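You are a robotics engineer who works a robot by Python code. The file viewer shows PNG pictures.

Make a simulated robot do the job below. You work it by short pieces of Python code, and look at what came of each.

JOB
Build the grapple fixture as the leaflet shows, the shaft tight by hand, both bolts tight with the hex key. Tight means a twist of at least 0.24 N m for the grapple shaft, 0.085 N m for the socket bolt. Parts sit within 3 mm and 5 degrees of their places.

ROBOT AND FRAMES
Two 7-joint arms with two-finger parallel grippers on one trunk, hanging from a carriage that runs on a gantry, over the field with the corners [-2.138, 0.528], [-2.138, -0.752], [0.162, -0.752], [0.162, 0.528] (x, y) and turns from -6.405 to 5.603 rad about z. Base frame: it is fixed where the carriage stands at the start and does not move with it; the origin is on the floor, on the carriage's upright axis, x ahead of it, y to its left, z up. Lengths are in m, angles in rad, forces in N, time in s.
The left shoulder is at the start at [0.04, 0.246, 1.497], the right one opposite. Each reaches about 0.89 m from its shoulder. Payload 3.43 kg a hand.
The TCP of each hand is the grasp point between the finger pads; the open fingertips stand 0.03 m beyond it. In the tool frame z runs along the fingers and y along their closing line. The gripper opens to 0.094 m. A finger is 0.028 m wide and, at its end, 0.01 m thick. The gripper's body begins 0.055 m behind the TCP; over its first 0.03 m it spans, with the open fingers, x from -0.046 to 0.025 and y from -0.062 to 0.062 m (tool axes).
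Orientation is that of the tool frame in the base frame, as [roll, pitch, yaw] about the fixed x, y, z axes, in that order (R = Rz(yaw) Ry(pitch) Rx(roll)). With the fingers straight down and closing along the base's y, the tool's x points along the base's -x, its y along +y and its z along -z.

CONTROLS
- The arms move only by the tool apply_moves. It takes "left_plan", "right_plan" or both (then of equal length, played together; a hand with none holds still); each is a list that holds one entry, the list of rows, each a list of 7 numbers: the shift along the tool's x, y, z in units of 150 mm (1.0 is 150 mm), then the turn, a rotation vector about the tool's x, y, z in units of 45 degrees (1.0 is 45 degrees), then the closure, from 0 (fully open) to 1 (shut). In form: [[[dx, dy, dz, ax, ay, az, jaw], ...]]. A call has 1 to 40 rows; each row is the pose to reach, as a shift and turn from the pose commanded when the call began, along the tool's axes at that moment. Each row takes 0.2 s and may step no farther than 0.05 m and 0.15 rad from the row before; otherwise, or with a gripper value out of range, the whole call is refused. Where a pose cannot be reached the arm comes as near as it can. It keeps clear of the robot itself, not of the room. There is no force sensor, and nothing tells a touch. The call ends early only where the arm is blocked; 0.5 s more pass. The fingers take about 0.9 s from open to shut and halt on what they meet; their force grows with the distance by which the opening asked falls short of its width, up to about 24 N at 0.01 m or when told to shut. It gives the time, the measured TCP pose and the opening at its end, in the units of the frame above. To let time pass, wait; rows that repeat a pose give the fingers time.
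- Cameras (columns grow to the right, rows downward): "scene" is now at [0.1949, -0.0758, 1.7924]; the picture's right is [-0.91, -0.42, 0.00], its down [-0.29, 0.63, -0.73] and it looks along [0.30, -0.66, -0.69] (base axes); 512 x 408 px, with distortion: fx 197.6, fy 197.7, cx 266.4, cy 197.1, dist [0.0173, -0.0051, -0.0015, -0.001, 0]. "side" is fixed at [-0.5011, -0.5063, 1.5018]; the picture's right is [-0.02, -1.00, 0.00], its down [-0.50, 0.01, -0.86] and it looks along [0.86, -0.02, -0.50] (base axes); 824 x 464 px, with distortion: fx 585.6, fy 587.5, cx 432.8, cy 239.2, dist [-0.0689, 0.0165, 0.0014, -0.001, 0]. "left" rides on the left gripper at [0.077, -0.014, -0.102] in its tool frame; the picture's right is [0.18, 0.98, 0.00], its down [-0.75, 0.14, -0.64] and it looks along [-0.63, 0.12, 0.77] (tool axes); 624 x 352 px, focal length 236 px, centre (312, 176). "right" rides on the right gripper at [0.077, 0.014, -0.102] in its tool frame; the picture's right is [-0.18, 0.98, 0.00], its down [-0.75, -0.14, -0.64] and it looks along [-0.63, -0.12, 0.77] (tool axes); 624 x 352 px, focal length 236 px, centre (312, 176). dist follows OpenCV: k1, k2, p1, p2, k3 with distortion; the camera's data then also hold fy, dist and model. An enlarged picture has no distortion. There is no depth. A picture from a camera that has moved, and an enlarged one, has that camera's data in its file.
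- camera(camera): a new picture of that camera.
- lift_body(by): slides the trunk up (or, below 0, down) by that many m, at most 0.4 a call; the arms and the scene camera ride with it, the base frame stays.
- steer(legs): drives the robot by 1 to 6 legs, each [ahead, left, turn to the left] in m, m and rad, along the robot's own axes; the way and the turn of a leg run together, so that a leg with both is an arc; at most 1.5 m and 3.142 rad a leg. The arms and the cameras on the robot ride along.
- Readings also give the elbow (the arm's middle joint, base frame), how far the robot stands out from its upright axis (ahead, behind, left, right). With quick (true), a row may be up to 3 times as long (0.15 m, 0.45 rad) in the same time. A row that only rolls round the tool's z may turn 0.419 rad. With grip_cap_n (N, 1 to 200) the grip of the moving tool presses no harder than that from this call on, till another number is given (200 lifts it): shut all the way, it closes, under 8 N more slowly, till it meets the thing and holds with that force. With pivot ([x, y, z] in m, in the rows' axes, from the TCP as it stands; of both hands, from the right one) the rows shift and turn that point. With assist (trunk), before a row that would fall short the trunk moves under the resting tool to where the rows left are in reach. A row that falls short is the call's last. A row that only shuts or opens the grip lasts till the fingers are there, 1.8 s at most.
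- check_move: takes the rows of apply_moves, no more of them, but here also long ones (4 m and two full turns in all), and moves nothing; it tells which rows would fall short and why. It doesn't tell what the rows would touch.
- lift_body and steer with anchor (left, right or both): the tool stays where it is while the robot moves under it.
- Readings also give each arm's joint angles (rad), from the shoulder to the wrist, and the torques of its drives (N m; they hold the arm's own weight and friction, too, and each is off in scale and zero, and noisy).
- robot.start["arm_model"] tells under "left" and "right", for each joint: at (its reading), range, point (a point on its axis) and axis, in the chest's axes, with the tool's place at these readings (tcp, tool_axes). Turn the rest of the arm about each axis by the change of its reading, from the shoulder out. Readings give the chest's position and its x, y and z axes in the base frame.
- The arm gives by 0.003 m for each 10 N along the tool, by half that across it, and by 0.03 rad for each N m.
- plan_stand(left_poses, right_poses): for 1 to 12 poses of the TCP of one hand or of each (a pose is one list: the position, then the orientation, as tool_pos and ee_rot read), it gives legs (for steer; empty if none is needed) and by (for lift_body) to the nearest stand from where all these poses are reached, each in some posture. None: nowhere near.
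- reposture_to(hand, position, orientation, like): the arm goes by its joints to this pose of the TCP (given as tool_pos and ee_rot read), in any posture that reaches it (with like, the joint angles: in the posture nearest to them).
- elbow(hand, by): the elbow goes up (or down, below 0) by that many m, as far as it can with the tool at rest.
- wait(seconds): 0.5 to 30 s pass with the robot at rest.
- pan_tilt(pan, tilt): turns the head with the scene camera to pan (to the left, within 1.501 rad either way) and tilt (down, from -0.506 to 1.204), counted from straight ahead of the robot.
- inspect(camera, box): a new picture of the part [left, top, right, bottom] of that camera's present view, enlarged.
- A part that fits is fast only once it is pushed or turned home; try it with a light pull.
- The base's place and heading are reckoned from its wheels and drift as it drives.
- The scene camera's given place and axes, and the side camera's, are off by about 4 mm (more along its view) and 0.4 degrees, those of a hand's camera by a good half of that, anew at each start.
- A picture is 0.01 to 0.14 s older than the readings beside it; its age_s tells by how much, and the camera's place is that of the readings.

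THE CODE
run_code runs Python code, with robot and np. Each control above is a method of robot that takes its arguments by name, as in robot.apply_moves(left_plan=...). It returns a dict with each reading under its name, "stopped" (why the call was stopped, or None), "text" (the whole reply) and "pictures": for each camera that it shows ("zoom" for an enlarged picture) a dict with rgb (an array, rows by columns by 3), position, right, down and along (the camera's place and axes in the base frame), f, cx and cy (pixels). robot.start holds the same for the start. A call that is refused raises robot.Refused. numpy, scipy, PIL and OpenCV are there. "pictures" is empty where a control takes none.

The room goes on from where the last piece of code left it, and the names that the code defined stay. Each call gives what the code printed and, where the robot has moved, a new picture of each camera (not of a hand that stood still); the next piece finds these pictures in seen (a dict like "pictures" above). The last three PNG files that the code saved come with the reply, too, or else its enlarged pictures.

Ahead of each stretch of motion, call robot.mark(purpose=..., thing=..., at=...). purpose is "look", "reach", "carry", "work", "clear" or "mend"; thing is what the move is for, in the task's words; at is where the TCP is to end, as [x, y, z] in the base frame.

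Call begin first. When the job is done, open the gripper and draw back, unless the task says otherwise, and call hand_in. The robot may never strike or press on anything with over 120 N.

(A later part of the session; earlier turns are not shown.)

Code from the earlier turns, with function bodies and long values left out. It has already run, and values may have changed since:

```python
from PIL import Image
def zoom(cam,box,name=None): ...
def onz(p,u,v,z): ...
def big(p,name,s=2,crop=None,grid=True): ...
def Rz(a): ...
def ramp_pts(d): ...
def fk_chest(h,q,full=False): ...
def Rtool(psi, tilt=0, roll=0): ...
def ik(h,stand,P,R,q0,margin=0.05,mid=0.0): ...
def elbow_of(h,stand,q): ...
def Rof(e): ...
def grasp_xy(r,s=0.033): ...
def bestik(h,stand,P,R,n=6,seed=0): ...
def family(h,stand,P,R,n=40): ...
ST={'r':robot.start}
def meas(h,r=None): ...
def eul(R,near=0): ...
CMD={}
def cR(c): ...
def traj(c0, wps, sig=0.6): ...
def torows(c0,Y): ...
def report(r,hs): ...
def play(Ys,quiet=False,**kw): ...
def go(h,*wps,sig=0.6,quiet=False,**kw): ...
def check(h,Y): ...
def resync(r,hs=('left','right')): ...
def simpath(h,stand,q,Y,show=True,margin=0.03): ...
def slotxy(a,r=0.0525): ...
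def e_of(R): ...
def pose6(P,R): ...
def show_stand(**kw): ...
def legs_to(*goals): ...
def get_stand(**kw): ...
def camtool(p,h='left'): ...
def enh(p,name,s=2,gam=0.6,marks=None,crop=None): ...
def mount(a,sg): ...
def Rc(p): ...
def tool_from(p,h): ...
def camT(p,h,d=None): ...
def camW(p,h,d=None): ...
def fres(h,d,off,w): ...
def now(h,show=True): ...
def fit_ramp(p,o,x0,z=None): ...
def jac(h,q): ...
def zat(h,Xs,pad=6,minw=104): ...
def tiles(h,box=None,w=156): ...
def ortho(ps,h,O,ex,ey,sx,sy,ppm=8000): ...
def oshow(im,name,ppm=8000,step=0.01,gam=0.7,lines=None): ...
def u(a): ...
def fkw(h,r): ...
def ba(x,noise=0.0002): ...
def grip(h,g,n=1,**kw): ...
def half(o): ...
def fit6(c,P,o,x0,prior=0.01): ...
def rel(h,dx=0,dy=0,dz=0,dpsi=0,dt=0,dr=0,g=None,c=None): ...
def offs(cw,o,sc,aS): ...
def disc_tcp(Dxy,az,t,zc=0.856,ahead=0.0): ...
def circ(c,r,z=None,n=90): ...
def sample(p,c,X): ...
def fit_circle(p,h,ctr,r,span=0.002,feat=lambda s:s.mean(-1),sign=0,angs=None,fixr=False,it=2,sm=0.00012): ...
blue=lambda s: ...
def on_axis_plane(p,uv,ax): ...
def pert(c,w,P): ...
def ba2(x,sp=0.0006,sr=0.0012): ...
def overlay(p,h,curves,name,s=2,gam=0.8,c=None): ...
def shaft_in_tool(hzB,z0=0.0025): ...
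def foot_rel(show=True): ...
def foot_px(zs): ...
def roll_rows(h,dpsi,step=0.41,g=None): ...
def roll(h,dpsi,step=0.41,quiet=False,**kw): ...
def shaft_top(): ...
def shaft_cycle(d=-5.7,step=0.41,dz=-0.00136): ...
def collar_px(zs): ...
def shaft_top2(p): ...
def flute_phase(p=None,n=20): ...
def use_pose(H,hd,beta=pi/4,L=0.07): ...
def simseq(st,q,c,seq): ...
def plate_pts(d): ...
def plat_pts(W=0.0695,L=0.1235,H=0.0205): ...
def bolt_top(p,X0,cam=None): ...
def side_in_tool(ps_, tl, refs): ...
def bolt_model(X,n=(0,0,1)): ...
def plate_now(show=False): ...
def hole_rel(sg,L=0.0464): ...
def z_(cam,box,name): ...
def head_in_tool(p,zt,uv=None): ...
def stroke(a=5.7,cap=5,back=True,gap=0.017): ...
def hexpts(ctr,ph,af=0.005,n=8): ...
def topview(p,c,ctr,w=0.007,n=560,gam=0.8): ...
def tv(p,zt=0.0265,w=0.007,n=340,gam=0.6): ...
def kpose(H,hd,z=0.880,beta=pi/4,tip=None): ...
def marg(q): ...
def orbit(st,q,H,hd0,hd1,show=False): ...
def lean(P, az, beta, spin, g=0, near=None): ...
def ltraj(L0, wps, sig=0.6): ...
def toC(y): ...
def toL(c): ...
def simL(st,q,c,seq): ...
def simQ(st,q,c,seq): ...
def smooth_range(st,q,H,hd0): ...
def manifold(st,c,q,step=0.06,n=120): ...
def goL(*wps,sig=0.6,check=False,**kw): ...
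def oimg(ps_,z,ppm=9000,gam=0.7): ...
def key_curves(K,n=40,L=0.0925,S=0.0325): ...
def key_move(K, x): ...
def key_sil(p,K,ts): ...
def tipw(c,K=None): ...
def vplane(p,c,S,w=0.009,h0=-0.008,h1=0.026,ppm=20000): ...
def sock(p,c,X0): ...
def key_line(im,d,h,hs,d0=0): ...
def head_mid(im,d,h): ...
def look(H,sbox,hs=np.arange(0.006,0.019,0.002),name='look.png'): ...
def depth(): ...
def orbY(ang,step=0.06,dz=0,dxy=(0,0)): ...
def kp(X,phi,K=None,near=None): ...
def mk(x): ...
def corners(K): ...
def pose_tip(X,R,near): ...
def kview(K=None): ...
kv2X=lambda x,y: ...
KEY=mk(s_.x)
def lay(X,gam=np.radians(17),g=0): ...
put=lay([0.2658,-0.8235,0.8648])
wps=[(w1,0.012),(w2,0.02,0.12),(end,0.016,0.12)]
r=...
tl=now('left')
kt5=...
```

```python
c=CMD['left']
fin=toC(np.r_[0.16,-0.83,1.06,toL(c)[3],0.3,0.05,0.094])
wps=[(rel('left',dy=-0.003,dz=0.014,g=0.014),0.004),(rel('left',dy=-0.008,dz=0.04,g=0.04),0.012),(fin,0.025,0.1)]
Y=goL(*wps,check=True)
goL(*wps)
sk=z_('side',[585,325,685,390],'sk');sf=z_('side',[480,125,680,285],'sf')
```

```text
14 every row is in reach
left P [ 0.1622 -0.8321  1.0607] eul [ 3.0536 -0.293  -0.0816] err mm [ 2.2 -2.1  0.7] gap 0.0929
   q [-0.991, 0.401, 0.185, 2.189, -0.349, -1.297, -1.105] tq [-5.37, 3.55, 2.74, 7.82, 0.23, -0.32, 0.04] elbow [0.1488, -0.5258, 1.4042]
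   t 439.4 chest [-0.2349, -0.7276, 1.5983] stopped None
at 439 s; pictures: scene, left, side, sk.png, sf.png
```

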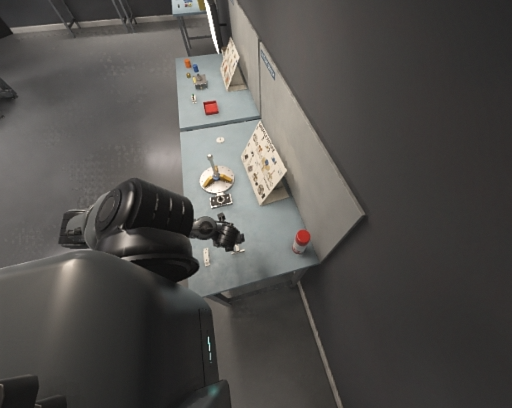

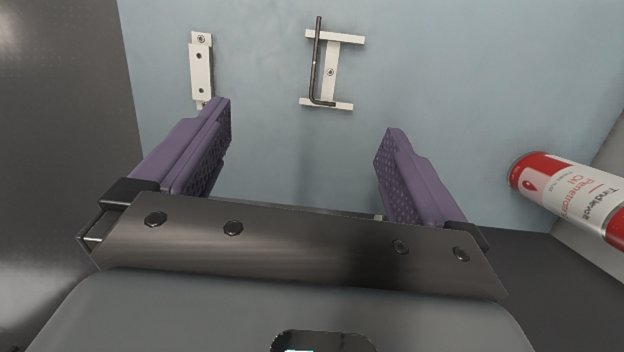

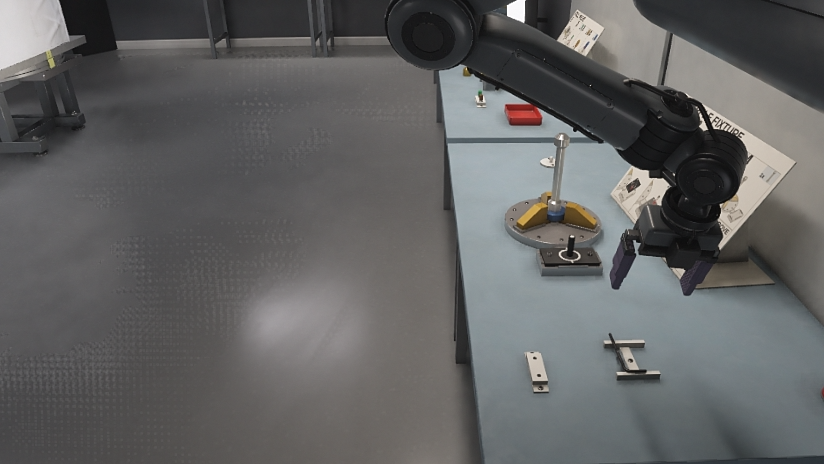

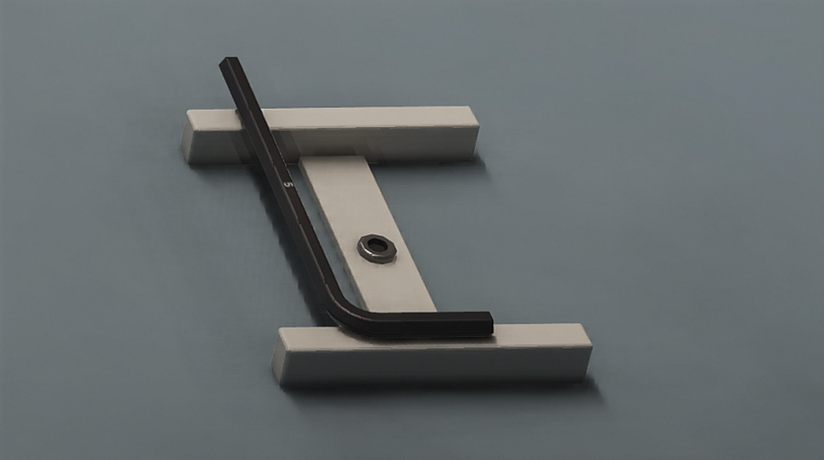

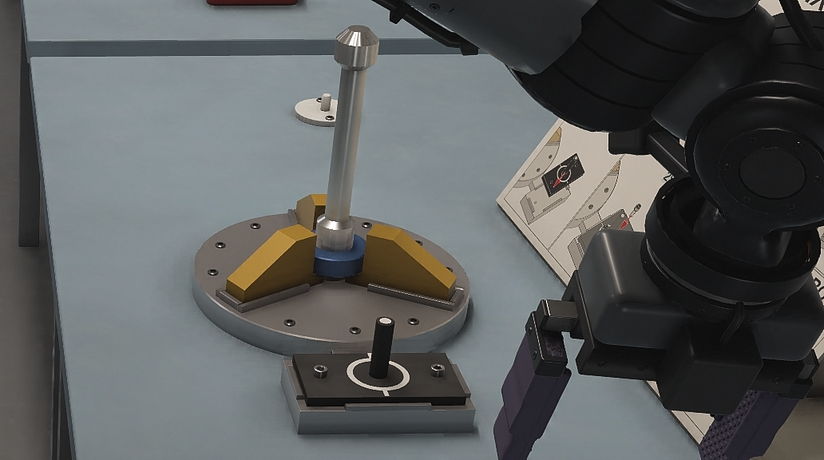

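```python
a_=z_('scene',[190,150,262,212],'fa');b_=z_('side',[500,185,612,280],'fb');c_=z_('scene',[236,118,296,208],'fc')
```

```text
at 439 s; pictures: fa.png, fb.png, fc.png
```

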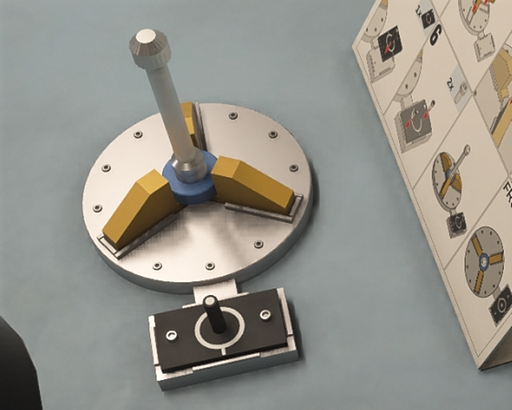

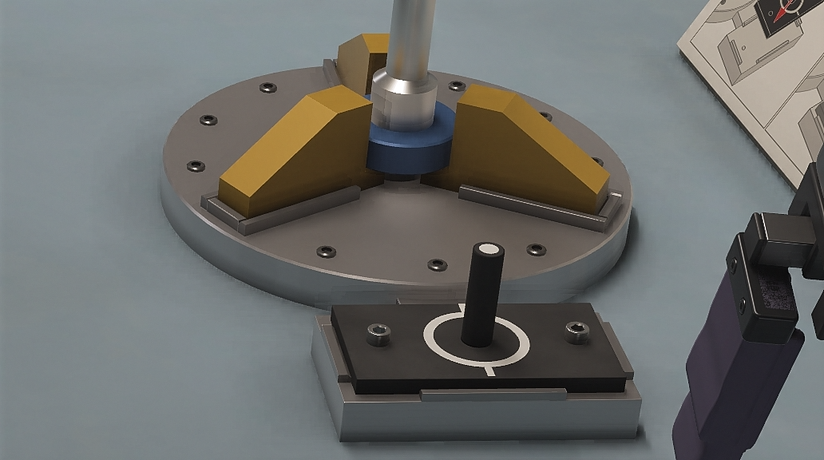

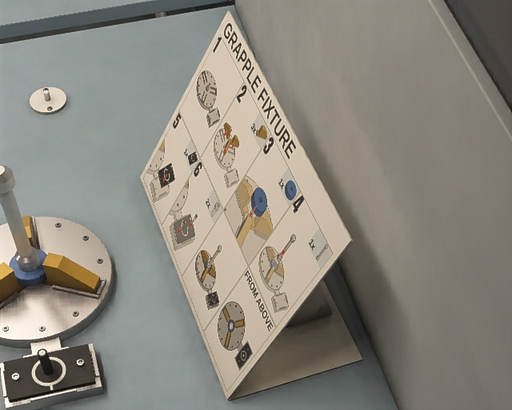

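Request:
hand_in()

```text
Handed in.
```

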